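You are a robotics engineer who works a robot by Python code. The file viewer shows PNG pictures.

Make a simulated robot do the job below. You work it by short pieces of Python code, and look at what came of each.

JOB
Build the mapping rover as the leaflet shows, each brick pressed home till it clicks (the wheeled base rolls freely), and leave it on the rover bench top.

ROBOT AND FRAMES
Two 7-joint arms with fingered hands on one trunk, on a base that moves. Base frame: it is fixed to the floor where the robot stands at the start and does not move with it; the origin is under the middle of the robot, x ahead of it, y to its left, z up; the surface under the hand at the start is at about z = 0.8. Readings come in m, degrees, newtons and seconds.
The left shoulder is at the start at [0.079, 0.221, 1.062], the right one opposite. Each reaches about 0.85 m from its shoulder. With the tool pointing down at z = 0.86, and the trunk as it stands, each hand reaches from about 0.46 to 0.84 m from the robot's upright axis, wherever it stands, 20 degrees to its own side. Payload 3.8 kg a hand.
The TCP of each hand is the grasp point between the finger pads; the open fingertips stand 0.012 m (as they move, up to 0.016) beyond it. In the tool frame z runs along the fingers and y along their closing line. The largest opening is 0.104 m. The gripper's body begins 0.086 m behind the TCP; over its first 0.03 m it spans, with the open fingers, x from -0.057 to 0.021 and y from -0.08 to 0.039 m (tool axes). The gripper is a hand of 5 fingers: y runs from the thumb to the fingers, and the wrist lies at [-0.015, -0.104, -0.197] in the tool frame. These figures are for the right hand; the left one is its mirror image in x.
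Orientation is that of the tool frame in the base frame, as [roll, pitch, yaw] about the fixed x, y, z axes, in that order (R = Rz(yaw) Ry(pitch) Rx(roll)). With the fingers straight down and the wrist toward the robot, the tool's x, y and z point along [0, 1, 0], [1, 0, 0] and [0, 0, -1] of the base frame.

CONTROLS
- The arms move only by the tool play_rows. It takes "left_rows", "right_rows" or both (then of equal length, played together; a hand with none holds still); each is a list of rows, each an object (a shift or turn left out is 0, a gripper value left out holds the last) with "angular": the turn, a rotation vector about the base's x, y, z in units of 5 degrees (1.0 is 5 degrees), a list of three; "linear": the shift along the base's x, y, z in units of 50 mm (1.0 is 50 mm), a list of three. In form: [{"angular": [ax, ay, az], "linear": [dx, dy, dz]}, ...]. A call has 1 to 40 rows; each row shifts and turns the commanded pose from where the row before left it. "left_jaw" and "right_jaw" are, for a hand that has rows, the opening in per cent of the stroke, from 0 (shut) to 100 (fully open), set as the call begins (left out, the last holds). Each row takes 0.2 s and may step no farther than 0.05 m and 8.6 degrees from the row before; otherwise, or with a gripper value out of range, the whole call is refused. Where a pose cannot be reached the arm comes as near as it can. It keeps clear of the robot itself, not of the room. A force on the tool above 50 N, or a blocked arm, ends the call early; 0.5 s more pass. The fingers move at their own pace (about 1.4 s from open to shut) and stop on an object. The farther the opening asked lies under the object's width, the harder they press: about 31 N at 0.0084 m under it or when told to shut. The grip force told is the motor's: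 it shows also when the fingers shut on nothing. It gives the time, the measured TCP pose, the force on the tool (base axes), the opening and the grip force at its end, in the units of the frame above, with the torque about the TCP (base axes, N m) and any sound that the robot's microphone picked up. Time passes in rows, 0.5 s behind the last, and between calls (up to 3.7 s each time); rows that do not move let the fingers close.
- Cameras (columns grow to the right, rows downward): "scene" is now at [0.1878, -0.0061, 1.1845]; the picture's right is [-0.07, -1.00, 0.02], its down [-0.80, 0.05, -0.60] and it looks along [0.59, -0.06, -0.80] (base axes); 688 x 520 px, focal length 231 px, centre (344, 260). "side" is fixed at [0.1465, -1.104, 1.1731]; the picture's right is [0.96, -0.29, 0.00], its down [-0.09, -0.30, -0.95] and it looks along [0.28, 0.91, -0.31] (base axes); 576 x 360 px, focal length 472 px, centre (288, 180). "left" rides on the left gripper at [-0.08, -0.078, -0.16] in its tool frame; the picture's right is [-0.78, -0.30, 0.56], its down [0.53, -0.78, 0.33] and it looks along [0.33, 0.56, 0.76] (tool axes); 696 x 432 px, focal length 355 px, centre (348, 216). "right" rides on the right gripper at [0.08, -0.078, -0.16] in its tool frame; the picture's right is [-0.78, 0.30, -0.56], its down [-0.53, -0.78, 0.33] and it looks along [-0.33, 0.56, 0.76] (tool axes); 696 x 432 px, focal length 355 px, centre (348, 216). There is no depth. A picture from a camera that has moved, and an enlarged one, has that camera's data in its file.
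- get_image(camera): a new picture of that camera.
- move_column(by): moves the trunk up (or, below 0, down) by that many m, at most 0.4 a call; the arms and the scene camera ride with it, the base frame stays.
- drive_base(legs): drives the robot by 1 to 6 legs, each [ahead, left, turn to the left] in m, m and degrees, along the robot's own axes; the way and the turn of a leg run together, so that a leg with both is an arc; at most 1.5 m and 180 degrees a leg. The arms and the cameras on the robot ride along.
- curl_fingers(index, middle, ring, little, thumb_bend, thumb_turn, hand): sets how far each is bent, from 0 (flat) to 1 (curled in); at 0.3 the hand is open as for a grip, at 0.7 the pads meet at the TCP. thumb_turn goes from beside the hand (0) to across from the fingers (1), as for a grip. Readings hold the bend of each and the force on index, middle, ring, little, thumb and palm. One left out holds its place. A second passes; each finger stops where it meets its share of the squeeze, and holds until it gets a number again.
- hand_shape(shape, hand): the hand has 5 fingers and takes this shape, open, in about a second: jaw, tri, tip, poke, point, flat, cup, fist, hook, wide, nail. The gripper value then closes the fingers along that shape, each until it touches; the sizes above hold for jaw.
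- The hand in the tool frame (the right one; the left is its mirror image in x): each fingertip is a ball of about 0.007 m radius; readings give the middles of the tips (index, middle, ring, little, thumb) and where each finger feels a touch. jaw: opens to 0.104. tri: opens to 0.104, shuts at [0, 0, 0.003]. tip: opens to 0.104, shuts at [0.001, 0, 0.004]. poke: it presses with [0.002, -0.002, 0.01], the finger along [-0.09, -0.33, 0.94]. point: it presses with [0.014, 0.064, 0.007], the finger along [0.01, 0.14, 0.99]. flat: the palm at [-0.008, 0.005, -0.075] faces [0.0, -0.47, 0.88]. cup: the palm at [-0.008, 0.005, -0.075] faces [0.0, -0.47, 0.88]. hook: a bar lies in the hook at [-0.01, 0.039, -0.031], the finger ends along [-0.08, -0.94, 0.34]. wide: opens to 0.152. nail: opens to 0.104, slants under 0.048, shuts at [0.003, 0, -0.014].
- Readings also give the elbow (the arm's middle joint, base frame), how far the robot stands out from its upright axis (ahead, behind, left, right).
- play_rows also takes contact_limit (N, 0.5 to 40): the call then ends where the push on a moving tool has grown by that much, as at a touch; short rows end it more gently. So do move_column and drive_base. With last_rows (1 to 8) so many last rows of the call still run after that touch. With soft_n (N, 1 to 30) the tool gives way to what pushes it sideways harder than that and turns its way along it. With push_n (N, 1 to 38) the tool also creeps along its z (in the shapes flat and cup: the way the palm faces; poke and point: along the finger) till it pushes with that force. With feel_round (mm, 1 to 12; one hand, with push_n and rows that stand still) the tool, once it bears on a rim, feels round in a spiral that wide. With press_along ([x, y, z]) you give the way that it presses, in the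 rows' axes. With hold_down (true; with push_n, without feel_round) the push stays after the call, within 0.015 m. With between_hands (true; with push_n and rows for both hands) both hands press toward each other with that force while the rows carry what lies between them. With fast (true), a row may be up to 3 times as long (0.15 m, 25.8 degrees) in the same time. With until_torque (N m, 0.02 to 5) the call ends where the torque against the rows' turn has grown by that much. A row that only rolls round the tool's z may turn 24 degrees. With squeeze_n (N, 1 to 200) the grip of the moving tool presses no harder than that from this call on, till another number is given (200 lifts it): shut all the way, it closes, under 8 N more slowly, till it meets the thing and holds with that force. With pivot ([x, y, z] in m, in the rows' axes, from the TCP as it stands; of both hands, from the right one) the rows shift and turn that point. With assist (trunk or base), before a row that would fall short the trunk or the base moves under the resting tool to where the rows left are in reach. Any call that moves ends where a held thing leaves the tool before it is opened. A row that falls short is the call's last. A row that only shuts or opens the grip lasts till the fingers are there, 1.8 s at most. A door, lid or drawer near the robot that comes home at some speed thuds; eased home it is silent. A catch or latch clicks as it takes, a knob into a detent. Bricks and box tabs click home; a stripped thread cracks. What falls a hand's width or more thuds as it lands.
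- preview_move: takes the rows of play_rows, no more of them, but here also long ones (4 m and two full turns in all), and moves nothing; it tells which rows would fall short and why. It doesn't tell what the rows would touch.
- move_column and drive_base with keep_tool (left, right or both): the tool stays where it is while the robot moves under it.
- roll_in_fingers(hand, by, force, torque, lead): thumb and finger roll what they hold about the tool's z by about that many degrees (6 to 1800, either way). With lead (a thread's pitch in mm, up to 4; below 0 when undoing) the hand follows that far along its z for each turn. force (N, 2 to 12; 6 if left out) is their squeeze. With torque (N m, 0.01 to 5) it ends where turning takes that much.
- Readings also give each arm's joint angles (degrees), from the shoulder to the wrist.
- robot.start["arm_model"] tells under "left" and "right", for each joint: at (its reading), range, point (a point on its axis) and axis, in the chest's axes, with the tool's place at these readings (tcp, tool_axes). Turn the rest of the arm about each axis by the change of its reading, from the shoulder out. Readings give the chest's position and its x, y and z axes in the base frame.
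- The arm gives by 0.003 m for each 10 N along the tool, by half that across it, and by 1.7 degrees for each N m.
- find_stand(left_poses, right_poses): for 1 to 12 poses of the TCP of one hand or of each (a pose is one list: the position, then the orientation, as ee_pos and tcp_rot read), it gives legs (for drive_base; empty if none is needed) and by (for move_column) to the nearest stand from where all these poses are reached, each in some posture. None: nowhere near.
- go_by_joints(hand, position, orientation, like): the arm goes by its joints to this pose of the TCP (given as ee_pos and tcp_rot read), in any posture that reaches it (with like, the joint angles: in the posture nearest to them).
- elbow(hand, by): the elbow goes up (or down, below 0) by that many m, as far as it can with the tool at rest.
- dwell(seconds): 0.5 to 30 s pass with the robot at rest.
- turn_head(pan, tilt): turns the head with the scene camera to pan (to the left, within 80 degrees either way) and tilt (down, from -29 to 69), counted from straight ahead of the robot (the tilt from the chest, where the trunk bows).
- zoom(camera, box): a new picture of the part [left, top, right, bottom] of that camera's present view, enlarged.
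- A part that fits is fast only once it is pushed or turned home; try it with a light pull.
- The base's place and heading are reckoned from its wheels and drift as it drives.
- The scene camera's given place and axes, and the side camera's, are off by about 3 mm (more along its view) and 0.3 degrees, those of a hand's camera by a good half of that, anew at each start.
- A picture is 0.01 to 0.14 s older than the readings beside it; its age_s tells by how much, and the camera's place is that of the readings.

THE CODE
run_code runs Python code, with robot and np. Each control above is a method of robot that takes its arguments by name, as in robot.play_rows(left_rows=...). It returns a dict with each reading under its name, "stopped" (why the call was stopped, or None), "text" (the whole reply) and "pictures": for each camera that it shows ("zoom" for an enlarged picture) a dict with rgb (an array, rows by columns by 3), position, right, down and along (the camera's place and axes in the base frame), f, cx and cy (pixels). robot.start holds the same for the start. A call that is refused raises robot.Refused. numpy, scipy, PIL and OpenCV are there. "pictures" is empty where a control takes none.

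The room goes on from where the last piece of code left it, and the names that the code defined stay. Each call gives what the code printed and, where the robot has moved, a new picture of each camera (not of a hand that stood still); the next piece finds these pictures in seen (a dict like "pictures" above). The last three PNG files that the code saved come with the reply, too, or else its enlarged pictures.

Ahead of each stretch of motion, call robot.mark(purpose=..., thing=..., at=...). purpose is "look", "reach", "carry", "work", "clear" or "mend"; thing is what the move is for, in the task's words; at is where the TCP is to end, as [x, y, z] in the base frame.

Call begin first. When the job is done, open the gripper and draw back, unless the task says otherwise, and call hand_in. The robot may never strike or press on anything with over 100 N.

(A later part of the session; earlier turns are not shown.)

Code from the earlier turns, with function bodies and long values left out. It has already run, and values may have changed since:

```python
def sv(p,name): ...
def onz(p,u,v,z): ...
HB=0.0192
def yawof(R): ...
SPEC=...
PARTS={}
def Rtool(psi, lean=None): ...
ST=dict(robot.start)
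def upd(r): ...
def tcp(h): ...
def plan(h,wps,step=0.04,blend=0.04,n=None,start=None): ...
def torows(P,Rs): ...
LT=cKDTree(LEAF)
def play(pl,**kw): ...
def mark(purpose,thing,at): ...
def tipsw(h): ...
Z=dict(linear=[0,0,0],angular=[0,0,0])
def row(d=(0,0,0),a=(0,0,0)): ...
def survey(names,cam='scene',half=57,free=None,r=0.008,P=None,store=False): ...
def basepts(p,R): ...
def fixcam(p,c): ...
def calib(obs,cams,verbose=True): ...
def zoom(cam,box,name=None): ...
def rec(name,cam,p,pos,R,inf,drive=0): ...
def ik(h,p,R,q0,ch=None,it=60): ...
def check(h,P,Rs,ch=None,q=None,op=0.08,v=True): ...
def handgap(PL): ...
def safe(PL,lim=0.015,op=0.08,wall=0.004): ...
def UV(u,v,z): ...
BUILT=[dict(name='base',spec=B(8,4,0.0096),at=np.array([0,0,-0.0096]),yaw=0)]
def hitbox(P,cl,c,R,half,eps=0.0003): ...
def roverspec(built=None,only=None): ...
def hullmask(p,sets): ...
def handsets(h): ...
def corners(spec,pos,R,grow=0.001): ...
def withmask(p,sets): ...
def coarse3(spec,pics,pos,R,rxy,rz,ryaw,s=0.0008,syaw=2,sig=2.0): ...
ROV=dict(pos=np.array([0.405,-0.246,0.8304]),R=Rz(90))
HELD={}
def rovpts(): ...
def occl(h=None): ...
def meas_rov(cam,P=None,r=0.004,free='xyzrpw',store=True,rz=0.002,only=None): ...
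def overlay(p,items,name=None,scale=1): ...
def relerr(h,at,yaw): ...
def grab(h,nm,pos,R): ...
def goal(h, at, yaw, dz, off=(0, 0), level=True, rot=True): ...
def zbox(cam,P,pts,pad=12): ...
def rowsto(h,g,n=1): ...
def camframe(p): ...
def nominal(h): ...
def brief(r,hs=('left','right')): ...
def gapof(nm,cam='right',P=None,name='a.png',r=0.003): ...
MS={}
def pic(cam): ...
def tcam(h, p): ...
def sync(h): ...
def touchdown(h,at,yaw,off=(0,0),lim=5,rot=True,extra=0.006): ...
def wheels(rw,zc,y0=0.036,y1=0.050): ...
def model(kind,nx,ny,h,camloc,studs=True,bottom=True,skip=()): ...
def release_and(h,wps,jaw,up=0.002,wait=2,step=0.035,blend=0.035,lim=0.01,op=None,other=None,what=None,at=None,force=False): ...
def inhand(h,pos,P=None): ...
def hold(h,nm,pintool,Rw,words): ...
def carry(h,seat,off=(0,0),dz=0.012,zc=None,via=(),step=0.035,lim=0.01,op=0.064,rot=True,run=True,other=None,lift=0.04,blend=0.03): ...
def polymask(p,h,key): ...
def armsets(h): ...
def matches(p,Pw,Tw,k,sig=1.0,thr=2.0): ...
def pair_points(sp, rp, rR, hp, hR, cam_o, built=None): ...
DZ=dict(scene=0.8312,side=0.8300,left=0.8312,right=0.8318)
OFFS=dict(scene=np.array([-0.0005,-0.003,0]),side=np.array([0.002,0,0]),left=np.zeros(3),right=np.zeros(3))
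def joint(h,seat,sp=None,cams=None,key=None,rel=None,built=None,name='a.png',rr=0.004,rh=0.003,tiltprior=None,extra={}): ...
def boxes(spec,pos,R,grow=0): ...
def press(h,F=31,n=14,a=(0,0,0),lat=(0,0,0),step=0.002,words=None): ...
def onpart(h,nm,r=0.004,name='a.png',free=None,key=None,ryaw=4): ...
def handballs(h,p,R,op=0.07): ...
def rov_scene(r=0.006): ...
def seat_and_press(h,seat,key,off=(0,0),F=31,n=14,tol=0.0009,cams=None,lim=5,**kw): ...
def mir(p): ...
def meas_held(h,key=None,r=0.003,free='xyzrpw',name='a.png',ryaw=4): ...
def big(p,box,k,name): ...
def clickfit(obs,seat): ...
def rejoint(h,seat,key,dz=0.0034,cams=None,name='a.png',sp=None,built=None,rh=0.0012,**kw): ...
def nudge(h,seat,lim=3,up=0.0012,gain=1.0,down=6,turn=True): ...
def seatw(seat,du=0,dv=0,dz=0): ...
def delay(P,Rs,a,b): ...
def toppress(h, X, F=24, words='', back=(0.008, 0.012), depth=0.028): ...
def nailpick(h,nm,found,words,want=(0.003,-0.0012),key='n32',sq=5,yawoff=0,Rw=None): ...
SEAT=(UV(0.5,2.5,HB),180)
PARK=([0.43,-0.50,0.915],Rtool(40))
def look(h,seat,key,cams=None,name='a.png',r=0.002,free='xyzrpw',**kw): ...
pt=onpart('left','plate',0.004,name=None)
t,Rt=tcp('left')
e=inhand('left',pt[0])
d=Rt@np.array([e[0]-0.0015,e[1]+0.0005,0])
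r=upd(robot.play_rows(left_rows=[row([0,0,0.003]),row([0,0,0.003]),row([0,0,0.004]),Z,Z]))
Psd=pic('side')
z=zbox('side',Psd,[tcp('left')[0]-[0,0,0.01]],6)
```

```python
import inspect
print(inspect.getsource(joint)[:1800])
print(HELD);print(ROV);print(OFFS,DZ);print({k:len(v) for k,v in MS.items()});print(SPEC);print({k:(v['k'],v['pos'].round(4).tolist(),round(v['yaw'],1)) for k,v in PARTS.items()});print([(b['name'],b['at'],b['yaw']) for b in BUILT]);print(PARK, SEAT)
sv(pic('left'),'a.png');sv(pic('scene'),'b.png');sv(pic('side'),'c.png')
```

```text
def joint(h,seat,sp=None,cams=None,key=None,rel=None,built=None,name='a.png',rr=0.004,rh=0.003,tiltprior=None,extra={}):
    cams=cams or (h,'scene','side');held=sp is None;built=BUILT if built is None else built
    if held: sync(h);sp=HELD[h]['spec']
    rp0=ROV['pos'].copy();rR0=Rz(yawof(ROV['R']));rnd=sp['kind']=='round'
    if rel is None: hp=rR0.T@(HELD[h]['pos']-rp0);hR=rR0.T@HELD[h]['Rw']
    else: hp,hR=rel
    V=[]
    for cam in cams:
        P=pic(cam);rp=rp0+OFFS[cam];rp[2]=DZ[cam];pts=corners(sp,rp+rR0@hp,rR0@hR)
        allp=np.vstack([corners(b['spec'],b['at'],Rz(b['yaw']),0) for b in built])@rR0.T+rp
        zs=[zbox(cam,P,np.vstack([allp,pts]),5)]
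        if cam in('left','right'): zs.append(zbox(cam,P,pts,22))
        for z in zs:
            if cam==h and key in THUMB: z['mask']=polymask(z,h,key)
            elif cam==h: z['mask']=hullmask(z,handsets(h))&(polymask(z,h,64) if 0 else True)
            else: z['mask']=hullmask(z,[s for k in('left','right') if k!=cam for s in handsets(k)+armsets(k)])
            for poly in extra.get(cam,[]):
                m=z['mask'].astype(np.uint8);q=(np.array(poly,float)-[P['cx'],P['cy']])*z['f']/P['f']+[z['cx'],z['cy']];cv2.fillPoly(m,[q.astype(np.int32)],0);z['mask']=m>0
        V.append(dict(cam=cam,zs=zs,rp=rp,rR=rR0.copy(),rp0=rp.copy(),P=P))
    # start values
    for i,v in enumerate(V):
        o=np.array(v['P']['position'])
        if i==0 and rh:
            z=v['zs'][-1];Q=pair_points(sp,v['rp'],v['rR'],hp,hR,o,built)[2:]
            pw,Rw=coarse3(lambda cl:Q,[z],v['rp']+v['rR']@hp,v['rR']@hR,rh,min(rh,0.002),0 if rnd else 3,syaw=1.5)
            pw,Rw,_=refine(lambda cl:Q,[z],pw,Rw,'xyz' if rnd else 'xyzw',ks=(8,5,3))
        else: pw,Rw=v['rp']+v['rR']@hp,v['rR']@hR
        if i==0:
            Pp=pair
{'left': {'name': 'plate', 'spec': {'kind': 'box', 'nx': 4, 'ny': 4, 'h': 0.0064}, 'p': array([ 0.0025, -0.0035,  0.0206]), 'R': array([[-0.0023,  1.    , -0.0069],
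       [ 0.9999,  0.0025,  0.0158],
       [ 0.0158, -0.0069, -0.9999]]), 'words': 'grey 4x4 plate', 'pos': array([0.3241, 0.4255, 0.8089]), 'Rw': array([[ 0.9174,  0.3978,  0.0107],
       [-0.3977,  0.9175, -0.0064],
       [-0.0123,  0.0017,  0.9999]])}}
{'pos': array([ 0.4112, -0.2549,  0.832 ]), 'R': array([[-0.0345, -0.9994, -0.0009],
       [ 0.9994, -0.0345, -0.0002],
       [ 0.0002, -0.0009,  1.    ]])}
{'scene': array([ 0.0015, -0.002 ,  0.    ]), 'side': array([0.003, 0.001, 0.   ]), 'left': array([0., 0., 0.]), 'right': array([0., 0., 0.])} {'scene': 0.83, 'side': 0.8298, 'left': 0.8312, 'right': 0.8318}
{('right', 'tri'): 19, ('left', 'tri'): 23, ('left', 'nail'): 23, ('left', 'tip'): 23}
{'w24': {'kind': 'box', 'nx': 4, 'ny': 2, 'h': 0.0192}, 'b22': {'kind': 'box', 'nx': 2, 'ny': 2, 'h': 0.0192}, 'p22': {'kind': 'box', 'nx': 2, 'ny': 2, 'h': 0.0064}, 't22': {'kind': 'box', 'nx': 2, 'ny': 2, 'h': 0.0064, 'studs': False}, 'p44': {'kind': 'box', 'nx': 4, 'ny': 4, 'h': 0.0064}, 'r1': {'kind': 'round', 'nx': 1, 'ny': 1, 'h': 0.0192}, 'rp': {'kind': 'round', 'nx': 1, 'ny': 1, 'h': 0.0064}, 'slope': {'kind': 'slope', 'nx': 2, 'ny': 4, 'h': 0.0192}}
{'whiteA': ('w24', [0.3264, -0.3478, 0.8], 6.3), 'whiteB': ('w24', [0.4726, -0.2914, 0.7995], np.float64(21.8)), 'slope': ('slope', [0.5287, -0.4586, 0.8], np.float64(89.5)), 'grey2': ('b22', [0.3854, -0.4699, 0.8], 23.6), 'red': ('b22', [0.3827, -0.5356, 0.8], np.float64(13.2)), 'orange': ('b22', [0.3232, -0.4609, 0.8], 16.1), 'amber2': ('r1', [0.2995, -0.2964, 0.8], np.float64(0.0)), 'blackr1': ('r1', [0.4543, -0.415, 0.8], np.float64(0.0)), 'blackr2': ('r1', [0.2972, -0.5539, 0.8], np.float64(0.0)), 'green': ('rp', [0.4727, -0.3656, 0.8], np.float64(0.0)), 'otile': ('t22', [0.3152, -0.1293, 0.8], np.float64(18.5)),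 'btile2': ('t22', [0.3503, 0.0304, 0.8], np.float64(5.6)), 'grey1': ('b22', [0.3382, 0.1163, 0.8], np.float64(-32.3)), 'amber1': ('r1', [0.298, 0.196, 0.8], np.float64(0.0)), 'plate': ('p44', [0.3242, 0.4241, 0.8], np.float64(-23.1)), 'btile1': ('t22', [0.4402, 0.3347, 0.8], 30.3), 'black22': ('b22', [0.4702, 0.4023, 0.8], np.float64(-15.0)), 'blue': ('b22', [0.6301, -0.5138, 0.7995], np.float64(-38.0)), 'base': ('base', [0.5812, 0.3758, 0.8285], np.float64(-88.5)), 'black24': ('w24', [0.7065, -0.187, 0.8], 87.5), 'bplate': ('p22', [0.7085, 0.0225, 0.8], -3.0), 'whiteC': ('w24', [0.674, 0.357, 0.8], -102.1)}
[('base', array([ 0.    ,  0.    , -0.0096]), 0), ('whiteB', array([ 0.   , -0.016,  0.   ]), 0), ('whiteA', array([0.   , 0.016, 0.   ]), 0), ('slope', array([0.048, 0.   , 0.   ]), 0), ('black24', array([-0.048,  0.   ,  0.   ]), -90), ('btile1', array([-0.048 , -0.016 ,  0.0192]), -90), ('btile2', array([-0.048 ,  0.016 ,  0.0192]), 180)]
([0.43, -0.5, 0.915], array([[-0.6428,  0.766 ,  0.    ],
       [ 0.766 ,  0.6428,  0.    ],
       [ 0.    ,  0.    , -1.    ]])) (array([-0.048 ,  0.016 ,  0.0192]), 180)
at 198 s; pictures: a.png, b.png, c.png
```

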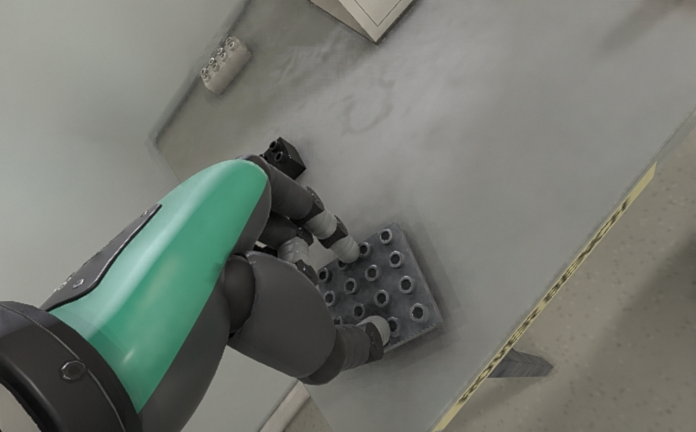

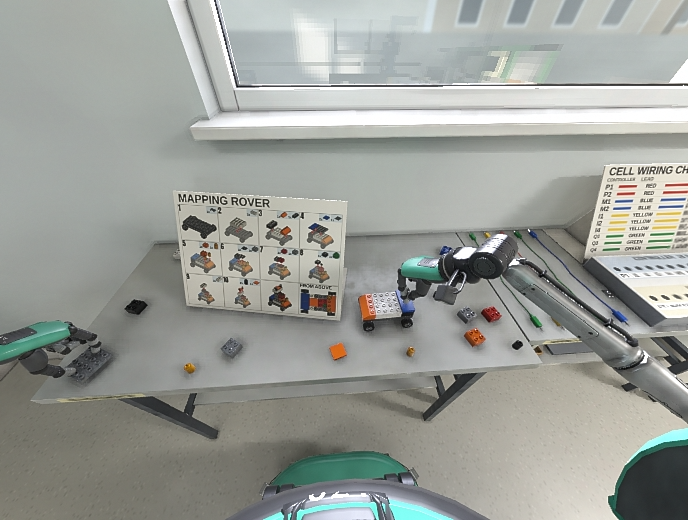

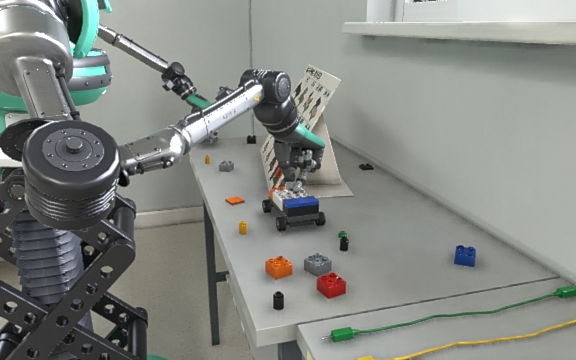

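```python
z=zoom('left',[290,200,464,362],'a.png');z=zoom('scene',[172,185,352,320],'b.png');z=zoom('scene',[10,310,130,400],'c.png')
```

```text
at 198 s; pictures: a.png, b.png, c.png
```

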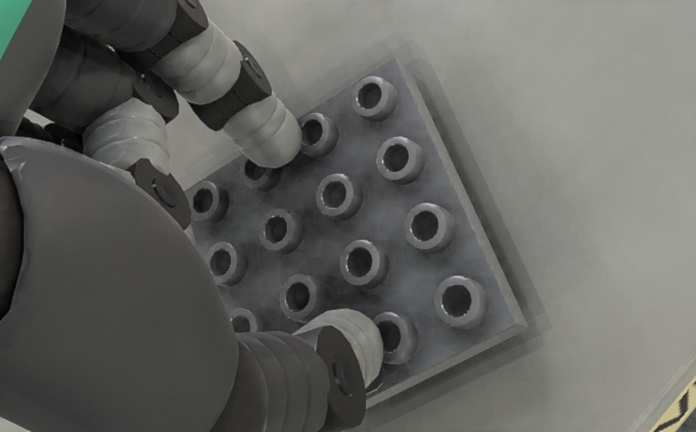

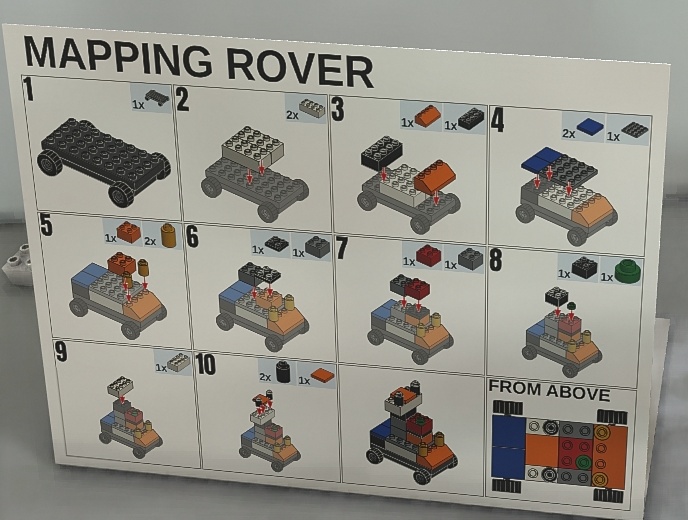

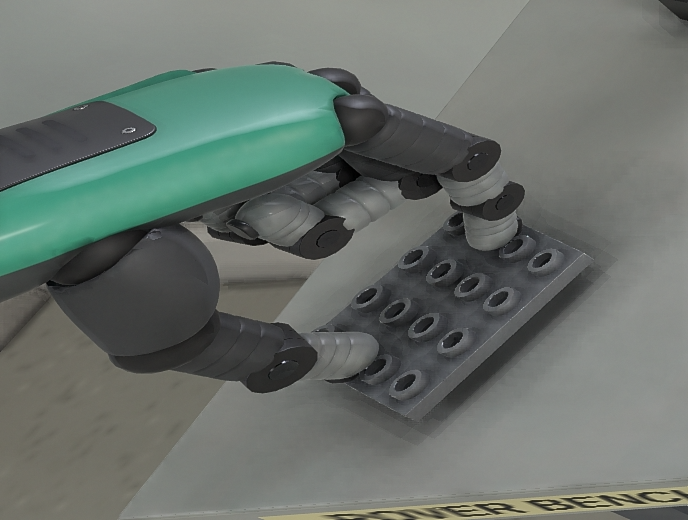

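```python
rov_scene();print(ROV)
SEAT=(UV(3.5,1.5,HB),-90)
sync('left');g=goal('left',*SEAT,0.014,(0.0006,0));print(g[0],yawof(g[1]))
wl=[([0.335,0.40,0.848],None),([0.385,0.25,0.862],None),([0.378,0.06,0.866],Rtool(-12)),([0.356,-0.11,0.884],Rtool(-6)),([0.385,-0.205,0.895],None),(np.r_[g[0][:2],0.893],g[1]),g]
PLl=plan('left',wl,0.025,0.04,40)
PLr=plan('right',[([0.40,-0.33,0.905],None),PARK],0.03,0.03,24);PLr=delay(*PLr,0,16)
print(len(PLl[0]),len(PLr[0]),np.linalg.norm(np.diff(PLl[0],axis=0),axis=1).round(3))
safe(dict(left=PLl,right=PLr),lim=0.01,op=0.036)
# plate clearance from the leaflet
Hd=HELD['left'];c4=np.array([[a*0.032,b*0.032,z] for a in(-1,0,1) for b in(-1,0,1) for z in(0,0.008)])
print([round(float(LT.query((p+R@Hd['p'])+c4@(R@Hd['R']).T)[0].min()),3) for p,R in zip(*PLl)])
print([(p+R@Hd['p']).round(3).tolist() for p,R in zip(*PLl)][::3])
```

```text
rover/scene [ 0.4113 -0.2582  0.83  ] yaw 92.06 tilt [0. 0.] inl 0.68 1306 sd [0.04 0.04 0.06]
{'pos': array([ 0.4098, -0.2562,  0.8315]), 'R': array([[-0.0359, -0.9994,  0.    ],
       [ 0.9994, -0.0359,  0.    ],
       [ 0.    ,  0.    ,  1.    ]])}
[ 0.4131 -0.2578  0.8853] 92.193713242781
41 41 [0.002 0.005 0.008 0.011 0.014 0.017 0.019 0.02  0.021 0.022 0.022 0.022 0.022 0.022 0.022 0.022 0.022 0.022 0.022 0.022 0.022 0.022 0.022 0.022 0.022 0.022
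 0.022 0.022 0.021 0.022 0.022 0.021 0.02  0.019 0.017 0.014 0.011 0.007 0.005 0.002]
left rows 40 leaf (0.037, 1, 31) wall (0.293, 5) sill 0.287 ikerr 0.0002 q [ 66.   1. -82.  90.  23. -93.  84.]
right rows 40 leaf (0.11, 5, 0) wall (0.266, 9) sill 0.245 ikerr 0.0002 q [ 10.  65.  -1. 100.  86. -67. -33.]
hand gap 0.101
['every row is in reach']
SAFE
[0.172, 0.17, 0.167, 0.162, 0.155, 0.145, 0.133, 0.121, 0.109, 0.096, 0.084, 0.072, 0.064, 0.06, 0.058, 0.056, 0.054, 0.052, 0.051, 0.049, 0.048, 0.047, 0.047, 0.047, 0.048, 0.048, 0.048, 0.047, 0.046, 0.043, 0.04, 0.034, 0.027, 0.026, 0.035, 0.045, 0.055, 0.064, 0.069, 0.07, 0.07]
[[0.324, 0.426, 0.809], [0.329, 0.414, 0.818], [0.342, 0.377, 0.83], [0.361, 0.32, 0.835], [0.379, 0.258, 0.84], [0.38, 0.192, 0.843], [0.378, 0.127, 0.844], [0.374, 0.061, 0.846], [0.366, -0.005, 0.853], [0.358, -0.07, 0.859], [0.361, -0.134, 0.867], [0.38, -0.194, 0.873], [0.401, -0.239, 0.873], [0.41, -0.256, 0.866]]
at 198 s; pictures: scene, side, 588_zoom.png
```

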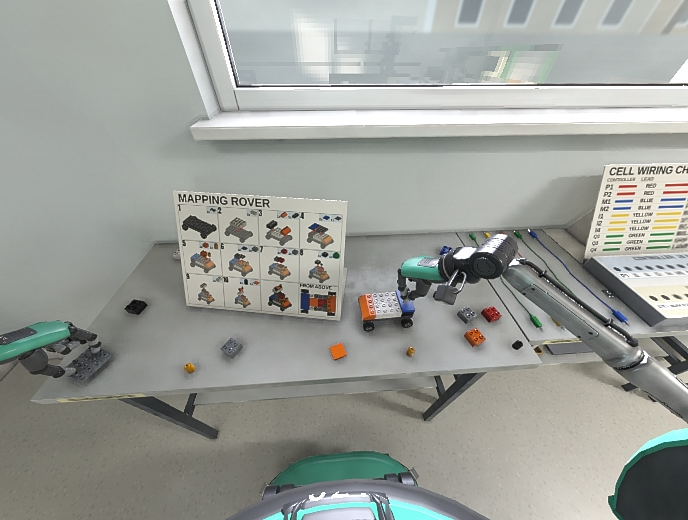

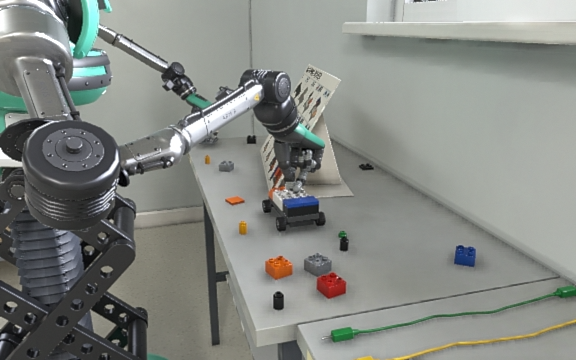

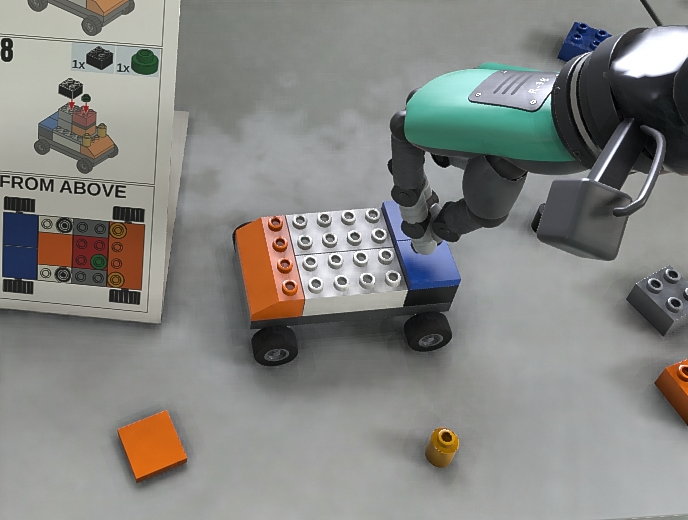

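```python
mark('carry','grey 4x4 plate',g[0])
r=play(dict(left=PLl,right=PLr));brief(r)
sv(pic('left'),'a.png');z=zoom('scene',[330,250,450,340],'b.png')
```

```text
t 203.1 stopped: stopped in row 24 (left hand): the held thing left the tool; the commanded pose is now the measured one
  left [0.3754, 0.0373, 0.8693] [-179.9, 0.0, 78.8] F [0.3, -0.3, -0.3] T [-0.02, -0.03, 0.01] open 0.0174 grip 0.1 [0.0, 0.0, 0.0, 0.1, 0.1, 0.0] q [60.3, 65.7, -79.1, 131.2, 32.4, -63.9, 64.0] touch None
  right [0.4279, -0.4942, 0.9163] [-179.7, -0.1, 130.0] F [0.0, 0.5, 0.1] T [-0.03, -0.01, 0.0] open 0.0001 grip 30.8 [0.0, 0.0, 0.0, 0.1, 0.0, 0.1] q [10.0, 65.3, -0.7, 101.0, 85.3, -66.8, -32.2] touch None
at 203 s; pictures: scene, right, left, side, a.png, b.png
```

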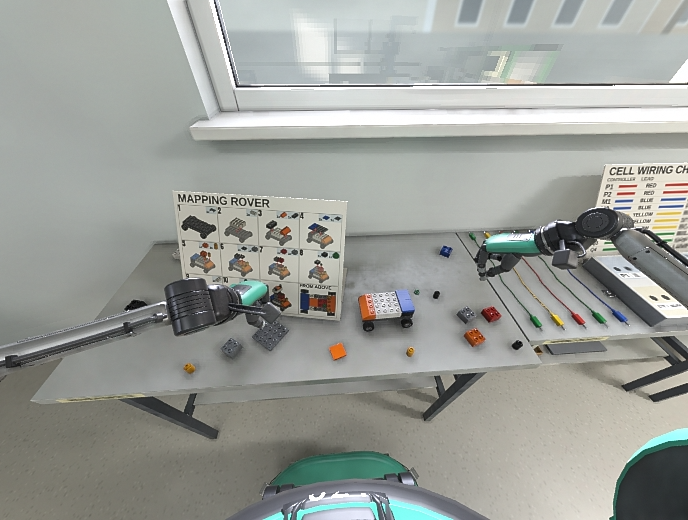

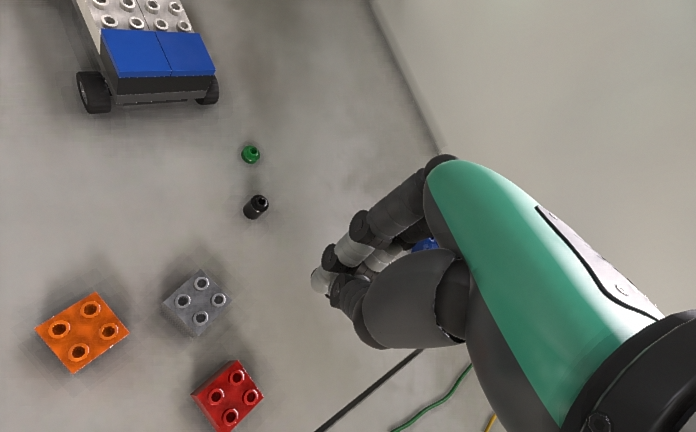

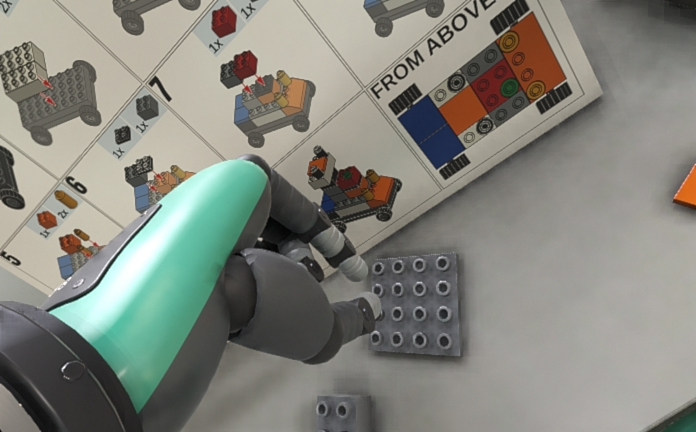

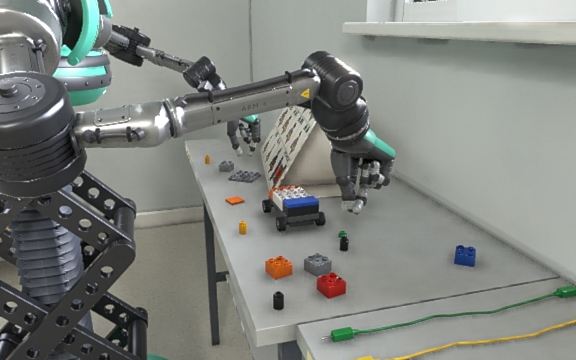

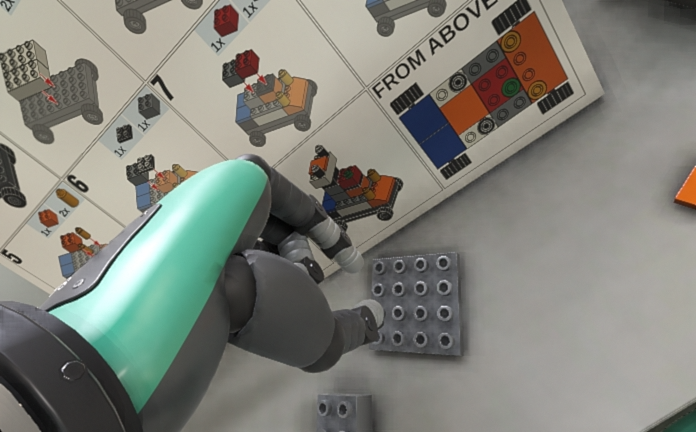

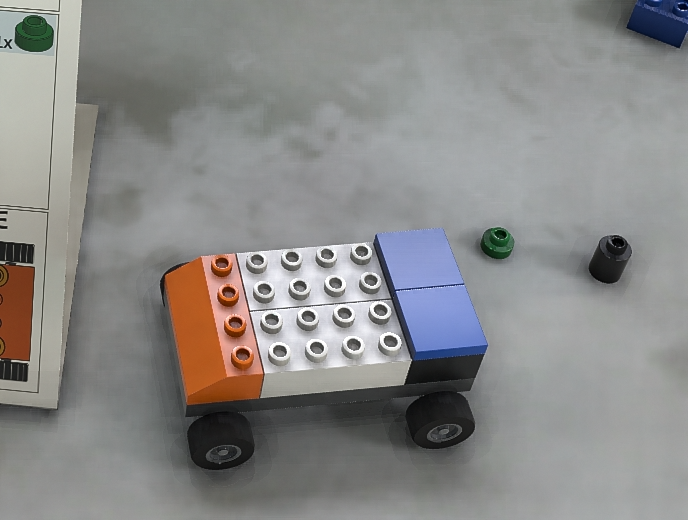

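```python
HELD.pop('left',None)
P=pic('left');c=onz(P,412,301,0.8064);a=onz(P,457,252,0.8064);b=onz(P,461,355,0.8064);print(c,np.degrees(np.arctan2(*(a-b)[1::-1])))
PARTS['plate'].update(pos=np.r_[c[:2],0.8],yaw=float(np.degrees(np.arctan2(*(a-b)[1::-1]))))
pl=onpart('left','plate',r=0.006,name='a.png',free='xyw',ryaw=6)
PARTS['plate'].update(pos=pl[0],yaw=yawof(pl[1]))
survey(['plate','grey1','amber1','otile'])
z=zoom('left',[300,230,416,302+30],'b.png');z=zoom('side',[310,165,406,225],'c.png')
print(ST['left_fingertips'],ST['left_bend'],ST['left_opening'])
```

```text
[0.3722 0.0347 0.8064] -37.04628807968741
left plate [0.372  0.0356 0.8   ] yaw -36.9 in tool [-2.2 -3.  69.2] inl 0.66
scene plate [0.3718 0.0318 0.8   ] d mm [-0.2 -3.8  0. ] yaw -37.0 -0.1 0.77
scene grey1 [0.3377 0.1143 0.8   ] d mm [-0.5 -2.   0. ] yaw -32.1 0.2 0.73
scene amber1 [0.2973 0.1934 0.8   ] d mm [-0.7 -2.6  0. ] yaw 0.0 0.0 0.61
scene otile [ 0.3156 -0.1308  0.8   ] d mm [ 0.4 -1.4  0. ] yaw 18.4 -0.1 0.69
[[0.0002, 0.0153, 0.0035], [0.0073, -0.0042, -0.0482], [0.0243, -0.007, -0.0561], [0.0362, -0.0082, -0.0616], [-0.0004, -0.0173, 0.0021]] [0.64, 0.93, 0.95, 0.96, 0.62, 1.0] 0.0174
at 204 s; pictures: a.png, b.png, c.png
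```

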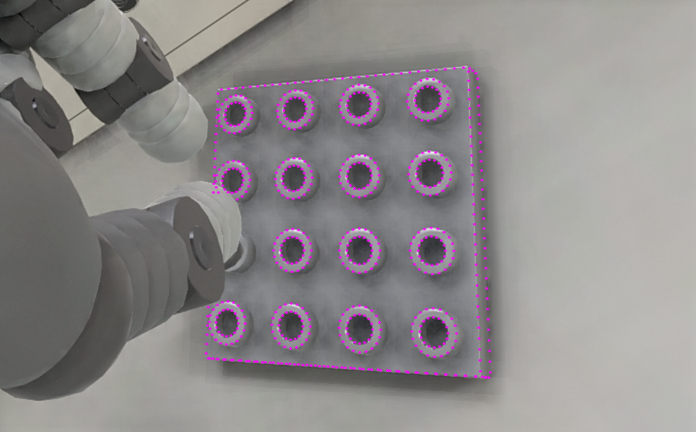

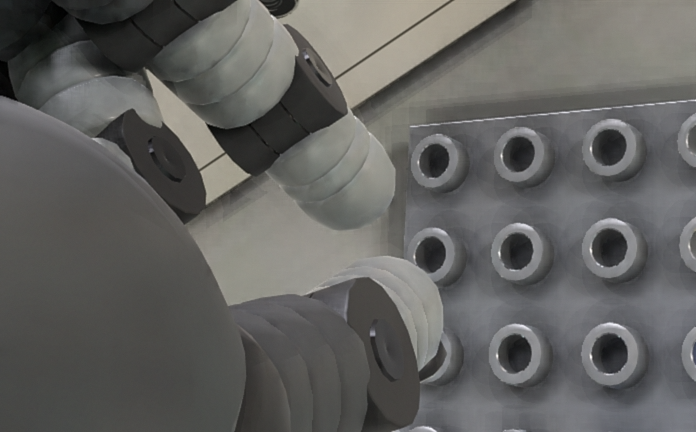

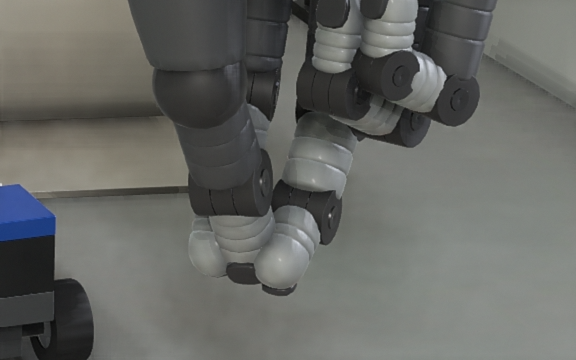

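```python
P=pic('left');z=zoom('left',[522,324,696,432],'a.png');zl=z
S=pic('scene');zs=zoom('scene',[200,320,372,450],'b.png')
print(ST['left_joint angles'])
```

```text
[60.3, 65.7, -79.1, 131.2, 32.4, -63.9, 64.0]
at 204 s; pictures: a.png, b.png
```

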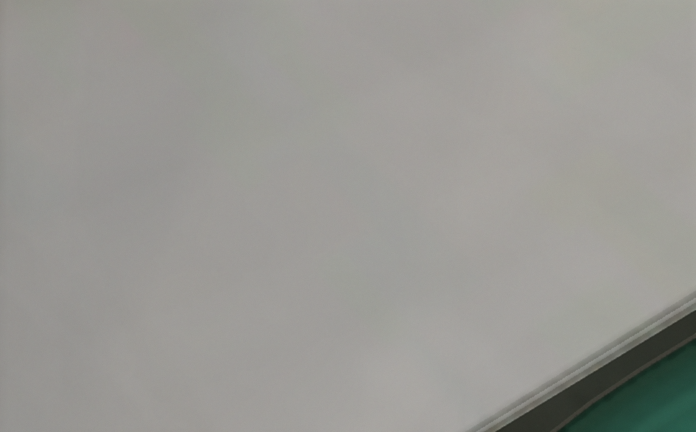

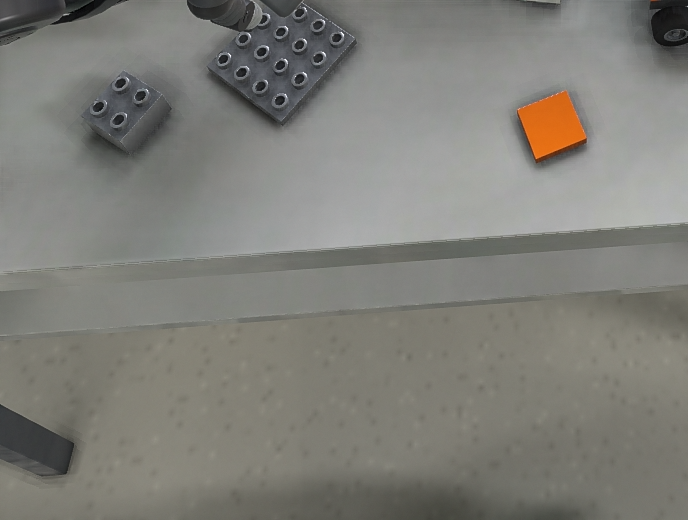

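```python
for u,v in[(40,270.5),(200,259),(350,248),(500,237),(680,224.5)]: print('scene',onz(zs,u,v,0.7995))
for u,v in[(470,432),(696,290)]: print('left inner',onz(zl,u,v,0.8))
for u,v in[(497,432),(696,309)]: print('left outer',onz(zl,u,v,0.8))
z=zoom('left',[580,360,696,432],'a.png');big(z,[300,150,696,432],2,'a.png')
z=zoom('scene',[230,346,316,411],'b.png')
z=zoom('side',[216,285,336,360],'c.png')
```

```text
scene [0.2586 0.1415 0.7995]
scene [0.2584 0.059  0.7995]
scene [ 0.2584 -0.0198  0.7995]
scene [ 0.2583 -0.0999  0.7995]
scene [ 0.2579 -0.198   0.7995]
left inner [ 0.2576 -0.0177  0.8   ]
left inner [ 0.2579 -0.0463  0.8   ]
left outer [ 0.2565 -0.0199  0.8   ]
left outer [ 0.2566 -0.0448  0.8   ]
at 204 s; pictures: a.png, b.png, c.png
```

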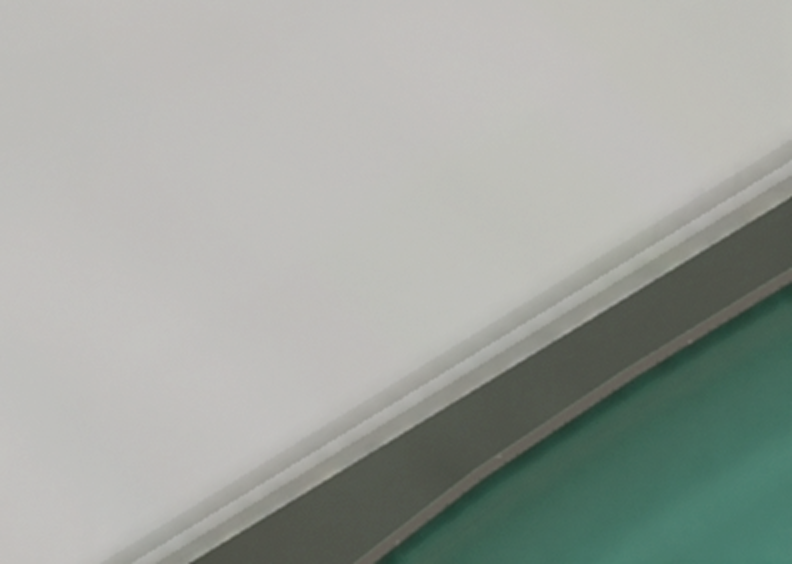

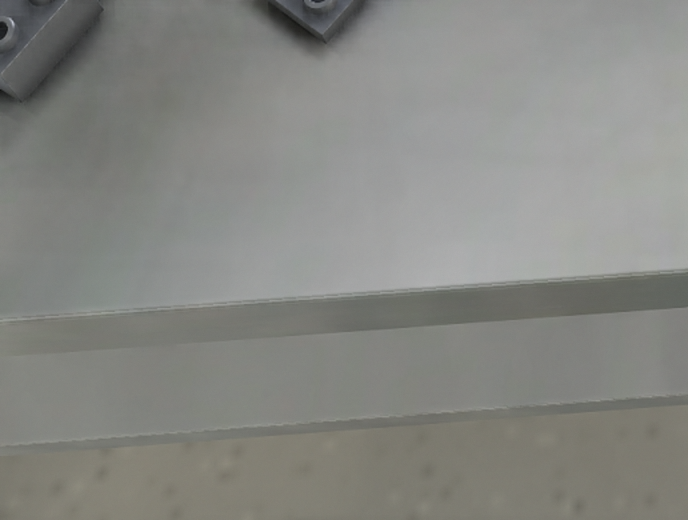

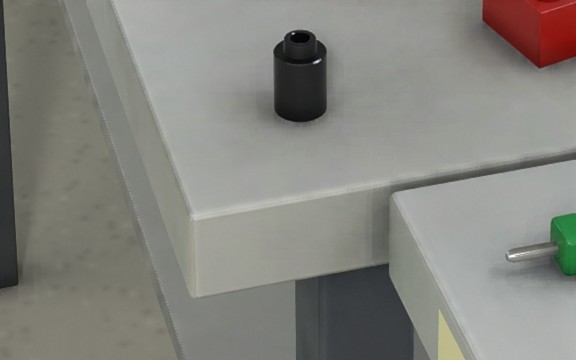

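```python
EDGE=0.2585
def tcp_for(c,psi,pin,z):
    R=Rtool(psi);X=np.r_[c[:2],0]-R@np.array([pin[0],pin[1],0]);X[2]=z;return X,R
c0=PARTS['plate']['pos'];psi0=PARTS['plate']['yaw']
for y0 in(-0.01,-0.03):
    A=tcp_for(c0,psi0,(-0.0134,-0.0025),0.83);B=tcp_for([EDGE+0.005,y0],-96,(-0.0134,-0.0025),0.819);C=tcp_for([EDGE+0.005,y0],-96,(0.0215,-0.002),0.84);D=(C[0]-[0,0,0.033],C[1])
    PLx=plan('left',[A,(A[0]-[0,0,0.011],None),B,C,D],0.02,0.003,40)
    safe(dict(left=PLx),op=0.03)
    q=ST['left_joint angles'];qs=[]
    for p,R in zip(*PLx): q,e=ik('left',p,R,q);qs.append(q)
    print(np.array(qs)[::5].round(0))
```

```text
left rows 40 leaf (0.024, 1, 13) wall (0.316, 9) sill 0.328 ikerr 0.0002 q [ 64.  67. -94. 126.  87. -42. -47.]
hand gap 0.41
['every row is in reach']
SAFE
[[ 60.  65. -79. 131.  33. -64.  64.]
 [ 60.  67. -80. 129.  34. -58.  58.]
 [ 61.  68. -83. 124.  43. -46.  39.]
 [ 62.  68. -87. 121.  53. -38.  19.]
 [ 65.  68. -90. 121.  67. -35.  -4.]
 [ 66.  67. -91. 121.  81. -38. -25.]
 [ 67.  65. -92. 121.  90. -43. -43.]
 [ 67.  69. -92. 130.  89. -46. -45.]
 [ 64.  67. -94. 126.  87. -42. -47.]]
left rows 40 leaf (0.024, 1, 13) wall (0.316, 9) sill 0.328 ikerr 0.0002 q [ 65.  63. -95. 126.  84. -42. -42.]
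hand gap 0.394
['every row is in reach']
SAFE
[[ 60.  65. -79. 131.  33. -64.  64.]
 [ 60.  67. -80. 129.  34. -58.  58.]
 [ 61.  68. -83. 124.  43. -46.  39.]
 [ 62.  68. -87. 121.  52. -38.  20.]
 [ 65.  67. -90. 121.  66. -36.  -2.]
 [ 66.  65. -92. 121.  78. -38. -22.]
 [ 67.  62. -92. 121.  87. -43. -39.]
 [ 68.  65. -93. 130.  86. -45. -40.]
 [ 65.  63. -95. 126.  84. -42. -42.]]
at 204 s; pictures: scene, side
```

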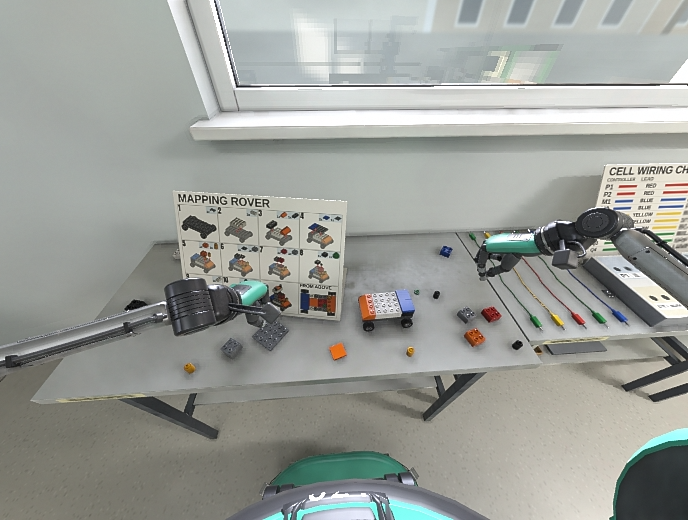

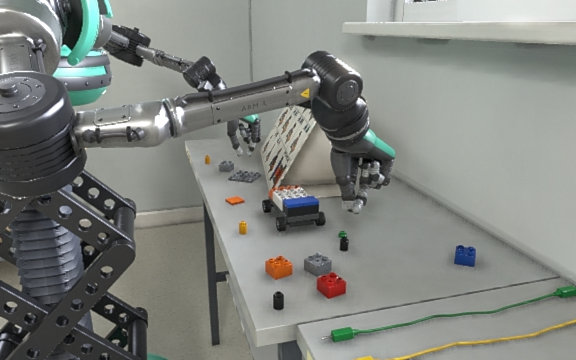

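```python
t,Rt=tcp('left');e=inhand('left',c0);off=t+Rt@e-c0;print(off)
A=tcp_for(c0+off,psi0,(-0.0134,-0.0025),0.829)
mark('mend','grey 4x4 plate',A[0]-[0,0,0.01])
r=play(dict(left=plan('left',[A],0.012)),left_jaw=17);brief(r,['left']);print(r['left_fingertips'])
pl=onpart('left','plate',r=0.003,name='a.png',free='xyw')
```

```text
[-0.      0.0001  0.0001]
t 207.1 stopped: None
  left [0.3815, 0.046, 0.829] [-179.8, 0.0, 53.2] F [0.3, -0.7, -0.4] T [0.02, -0.04, -0.01] open 0.0186 grip 0.0 [0.1, 0.0, 0.1, 0.0, 0.1, 0.0] q [60.9, 68.4, -83.4, 121.2, 48.7, -40.9, 28.0] touch None
[[0.0007, 0.0157, 0.0033], [0.0086, -0.0032, -0.0476], [0.0243, -0.007, -0.0561], [0.0362, -0.0082, -0.0616], [-0.0004, -0.0173, 0.0021]]
left plate [0.3714 0.035  0.8   ] yaw -37.0 in tool [-13.6  -1.4  27.9] inl 0.69
at 207 s; pictures: scene, left, side, a.png
```

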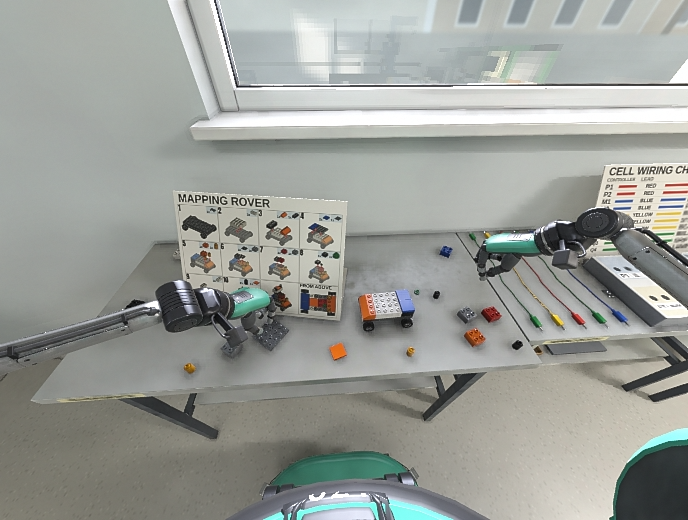

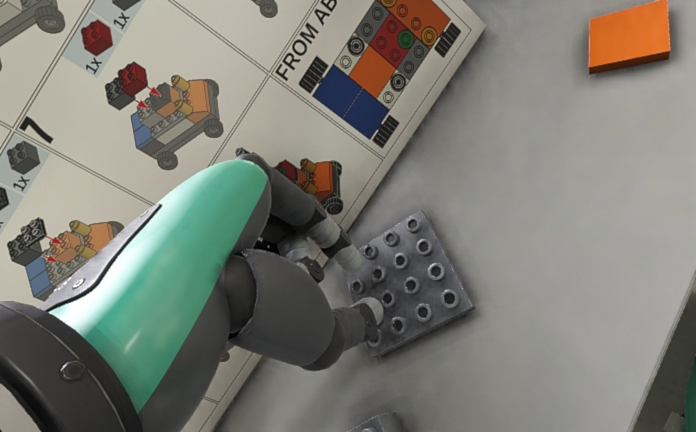

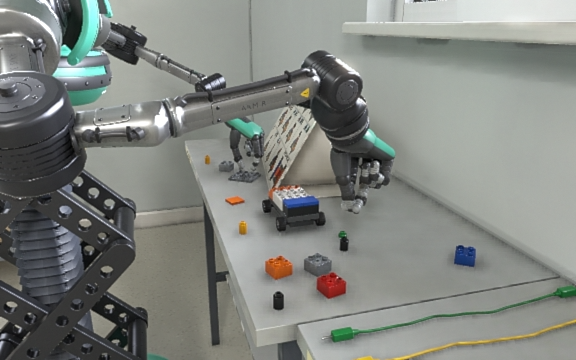

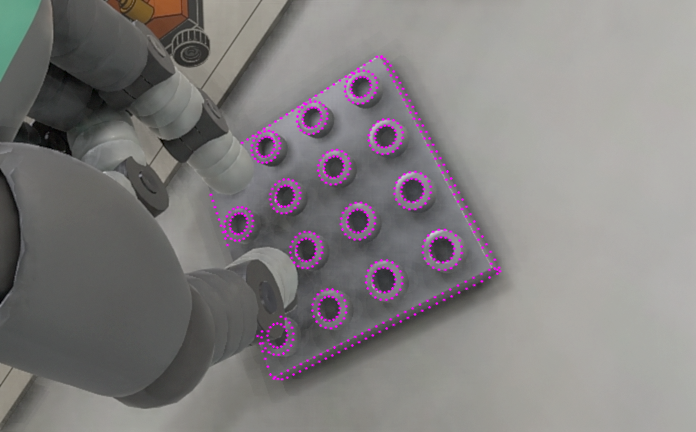

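```python
mark('mend','grey 4x4 plate',tcp('left')[0]-[0,0,0.01])
r=upd(robot.play_rows(left_rows=[row([0,0,-0.003])]*2+[row([0,0,-0.0012])]*7,contact_limit=3));brief(r,['left']);print(r['left_fingertips'])
pl=onpart('left','plate',r=0.003,name='a.png',free='xyw')
```

```text
t 209.1 stopped: stopped in row 8 (left hand): the force on the tool changed by as much as was asked; the commanded pose now lies on the row's line, as far along as the tool got
  left [0.3835, 0.0457, 0.8179] [-179.8, 0.0, 53.3] F [0.1, 0.2, 1.3] T [0.02, -0.01, 0.02] open 0.0194 grip 0.2 [1.2, 0.1, 0.0, 0.1, 0.1, 0.1] q [59.8, 67.7, -83.7, 120.1, 47.3, -40.0, 28.5] touch [[-0.0034, 0.0178, 0.0117], None, None, None, None]
[[-0.0001, 0.0149, 0.0043], [0.0086, -0.0032, -0.0476], [0.0243, -0.007, -0.0561], [0.0362, -0.0082, -0.0616], [-0.0004, -0.0173, 0.0021]]
left plate [0.3711 0.0345 0.8   ] yaw -36.7 in tool [-14.4  -2.2  19. ] inl 0.56
at 209 s; pictures: scene, left, side, a.png
```

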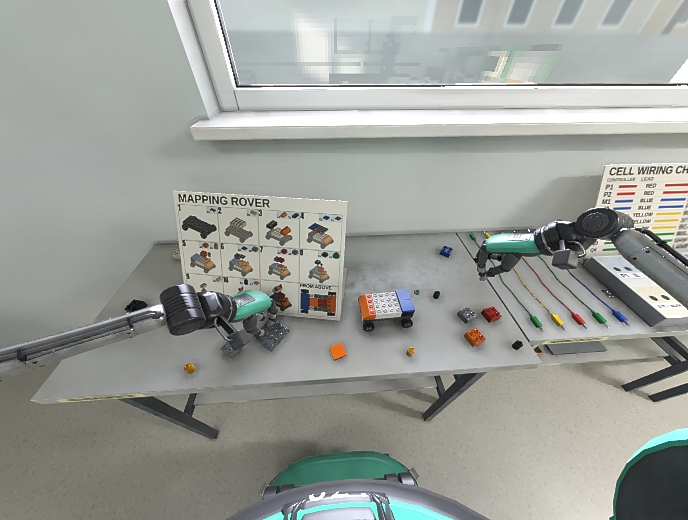

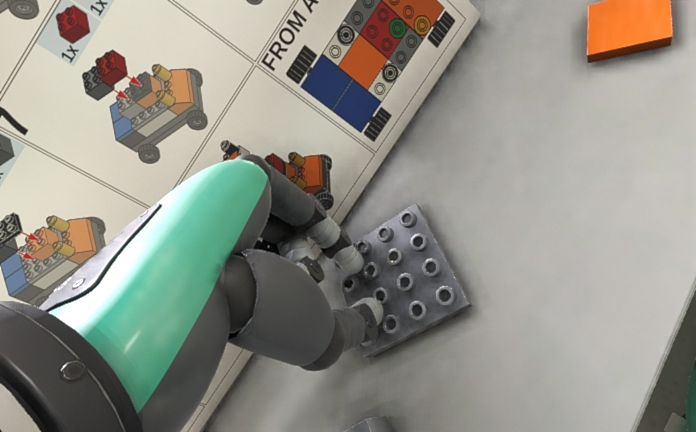

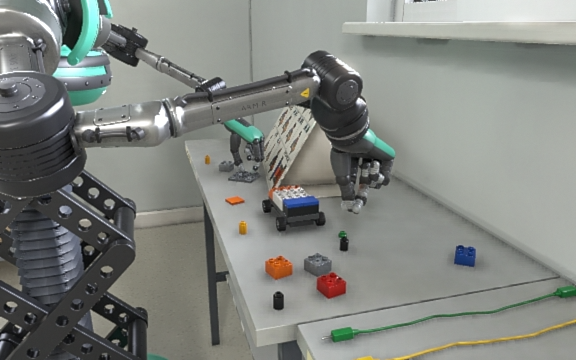

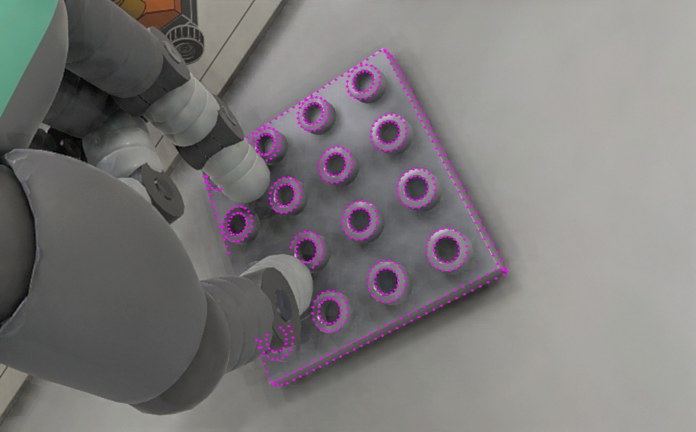

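```python
t,Rt=tcp('left');B=tcp_for([EDGE+0.009,-0.02],-96,(-0.0138,-0.0022),t[2])
mark('mend','grey 4x4 plate',B[0])
r=play(dict(left=plan('left',[B],0.012,n=16)),push_n=2.5);brief(r,['left']);print(r['left_fingertips'])
t,Rt=tcp('left');PARTS['plate'].update(pos=np.r_[(t+Rt@[-0.0138,-0.0022,0])[:2],0.8],yaw=-96)
pl=onpart('left','plate',r=0.004,name='a.png',free='xyw',ryaw=6);PARTS['plate'].update(pos=pl[0],yaw=yawof(pl[1]))
o=survey(['plate']);overlay(o['plate'][3],[(SPEC['p44'],o['plate'][0],o['plate'][1])],'b.png');
```

```text
t 212.9 stopped: None
  left [0.2808, -0.0233, 0.8193] [179.7, -0.4, -6.0] F [1.4, 1.1, 4.2] T [-0.05, 0.04, 0.04] open 0.0168 grip 0.0 [4.0, 0.0, 0.0, 0.0, 0.0, 0.0] q [64.0, 61.6, -88.6, 120.6, 90.7, -46.5, -47.8] touch [[-0.0032, 0.0189, 0.0116], None, None, None, None]
[[0.0002, 0.016, 0.0041], [0.0086, -0.0032, -0.0476], [0.0243, -0.007, -0.0561], [0.0362, -0.0082, -0.0616], [-0.0004, -0.0173, 0.0021]]
left plate [ 0.2649 -0.0239  0.8   ] yaw -92.3 in tool [-15.2   0.1  20.1] inl 0.42
scene plate [ 0.2638 -0.0259  0.8   ] d mm [-1.1 -2.   0. ] yaw -92.5 -0.2 0.64
at 213 s; pictures: scene, left, side, a.png, b.png
```

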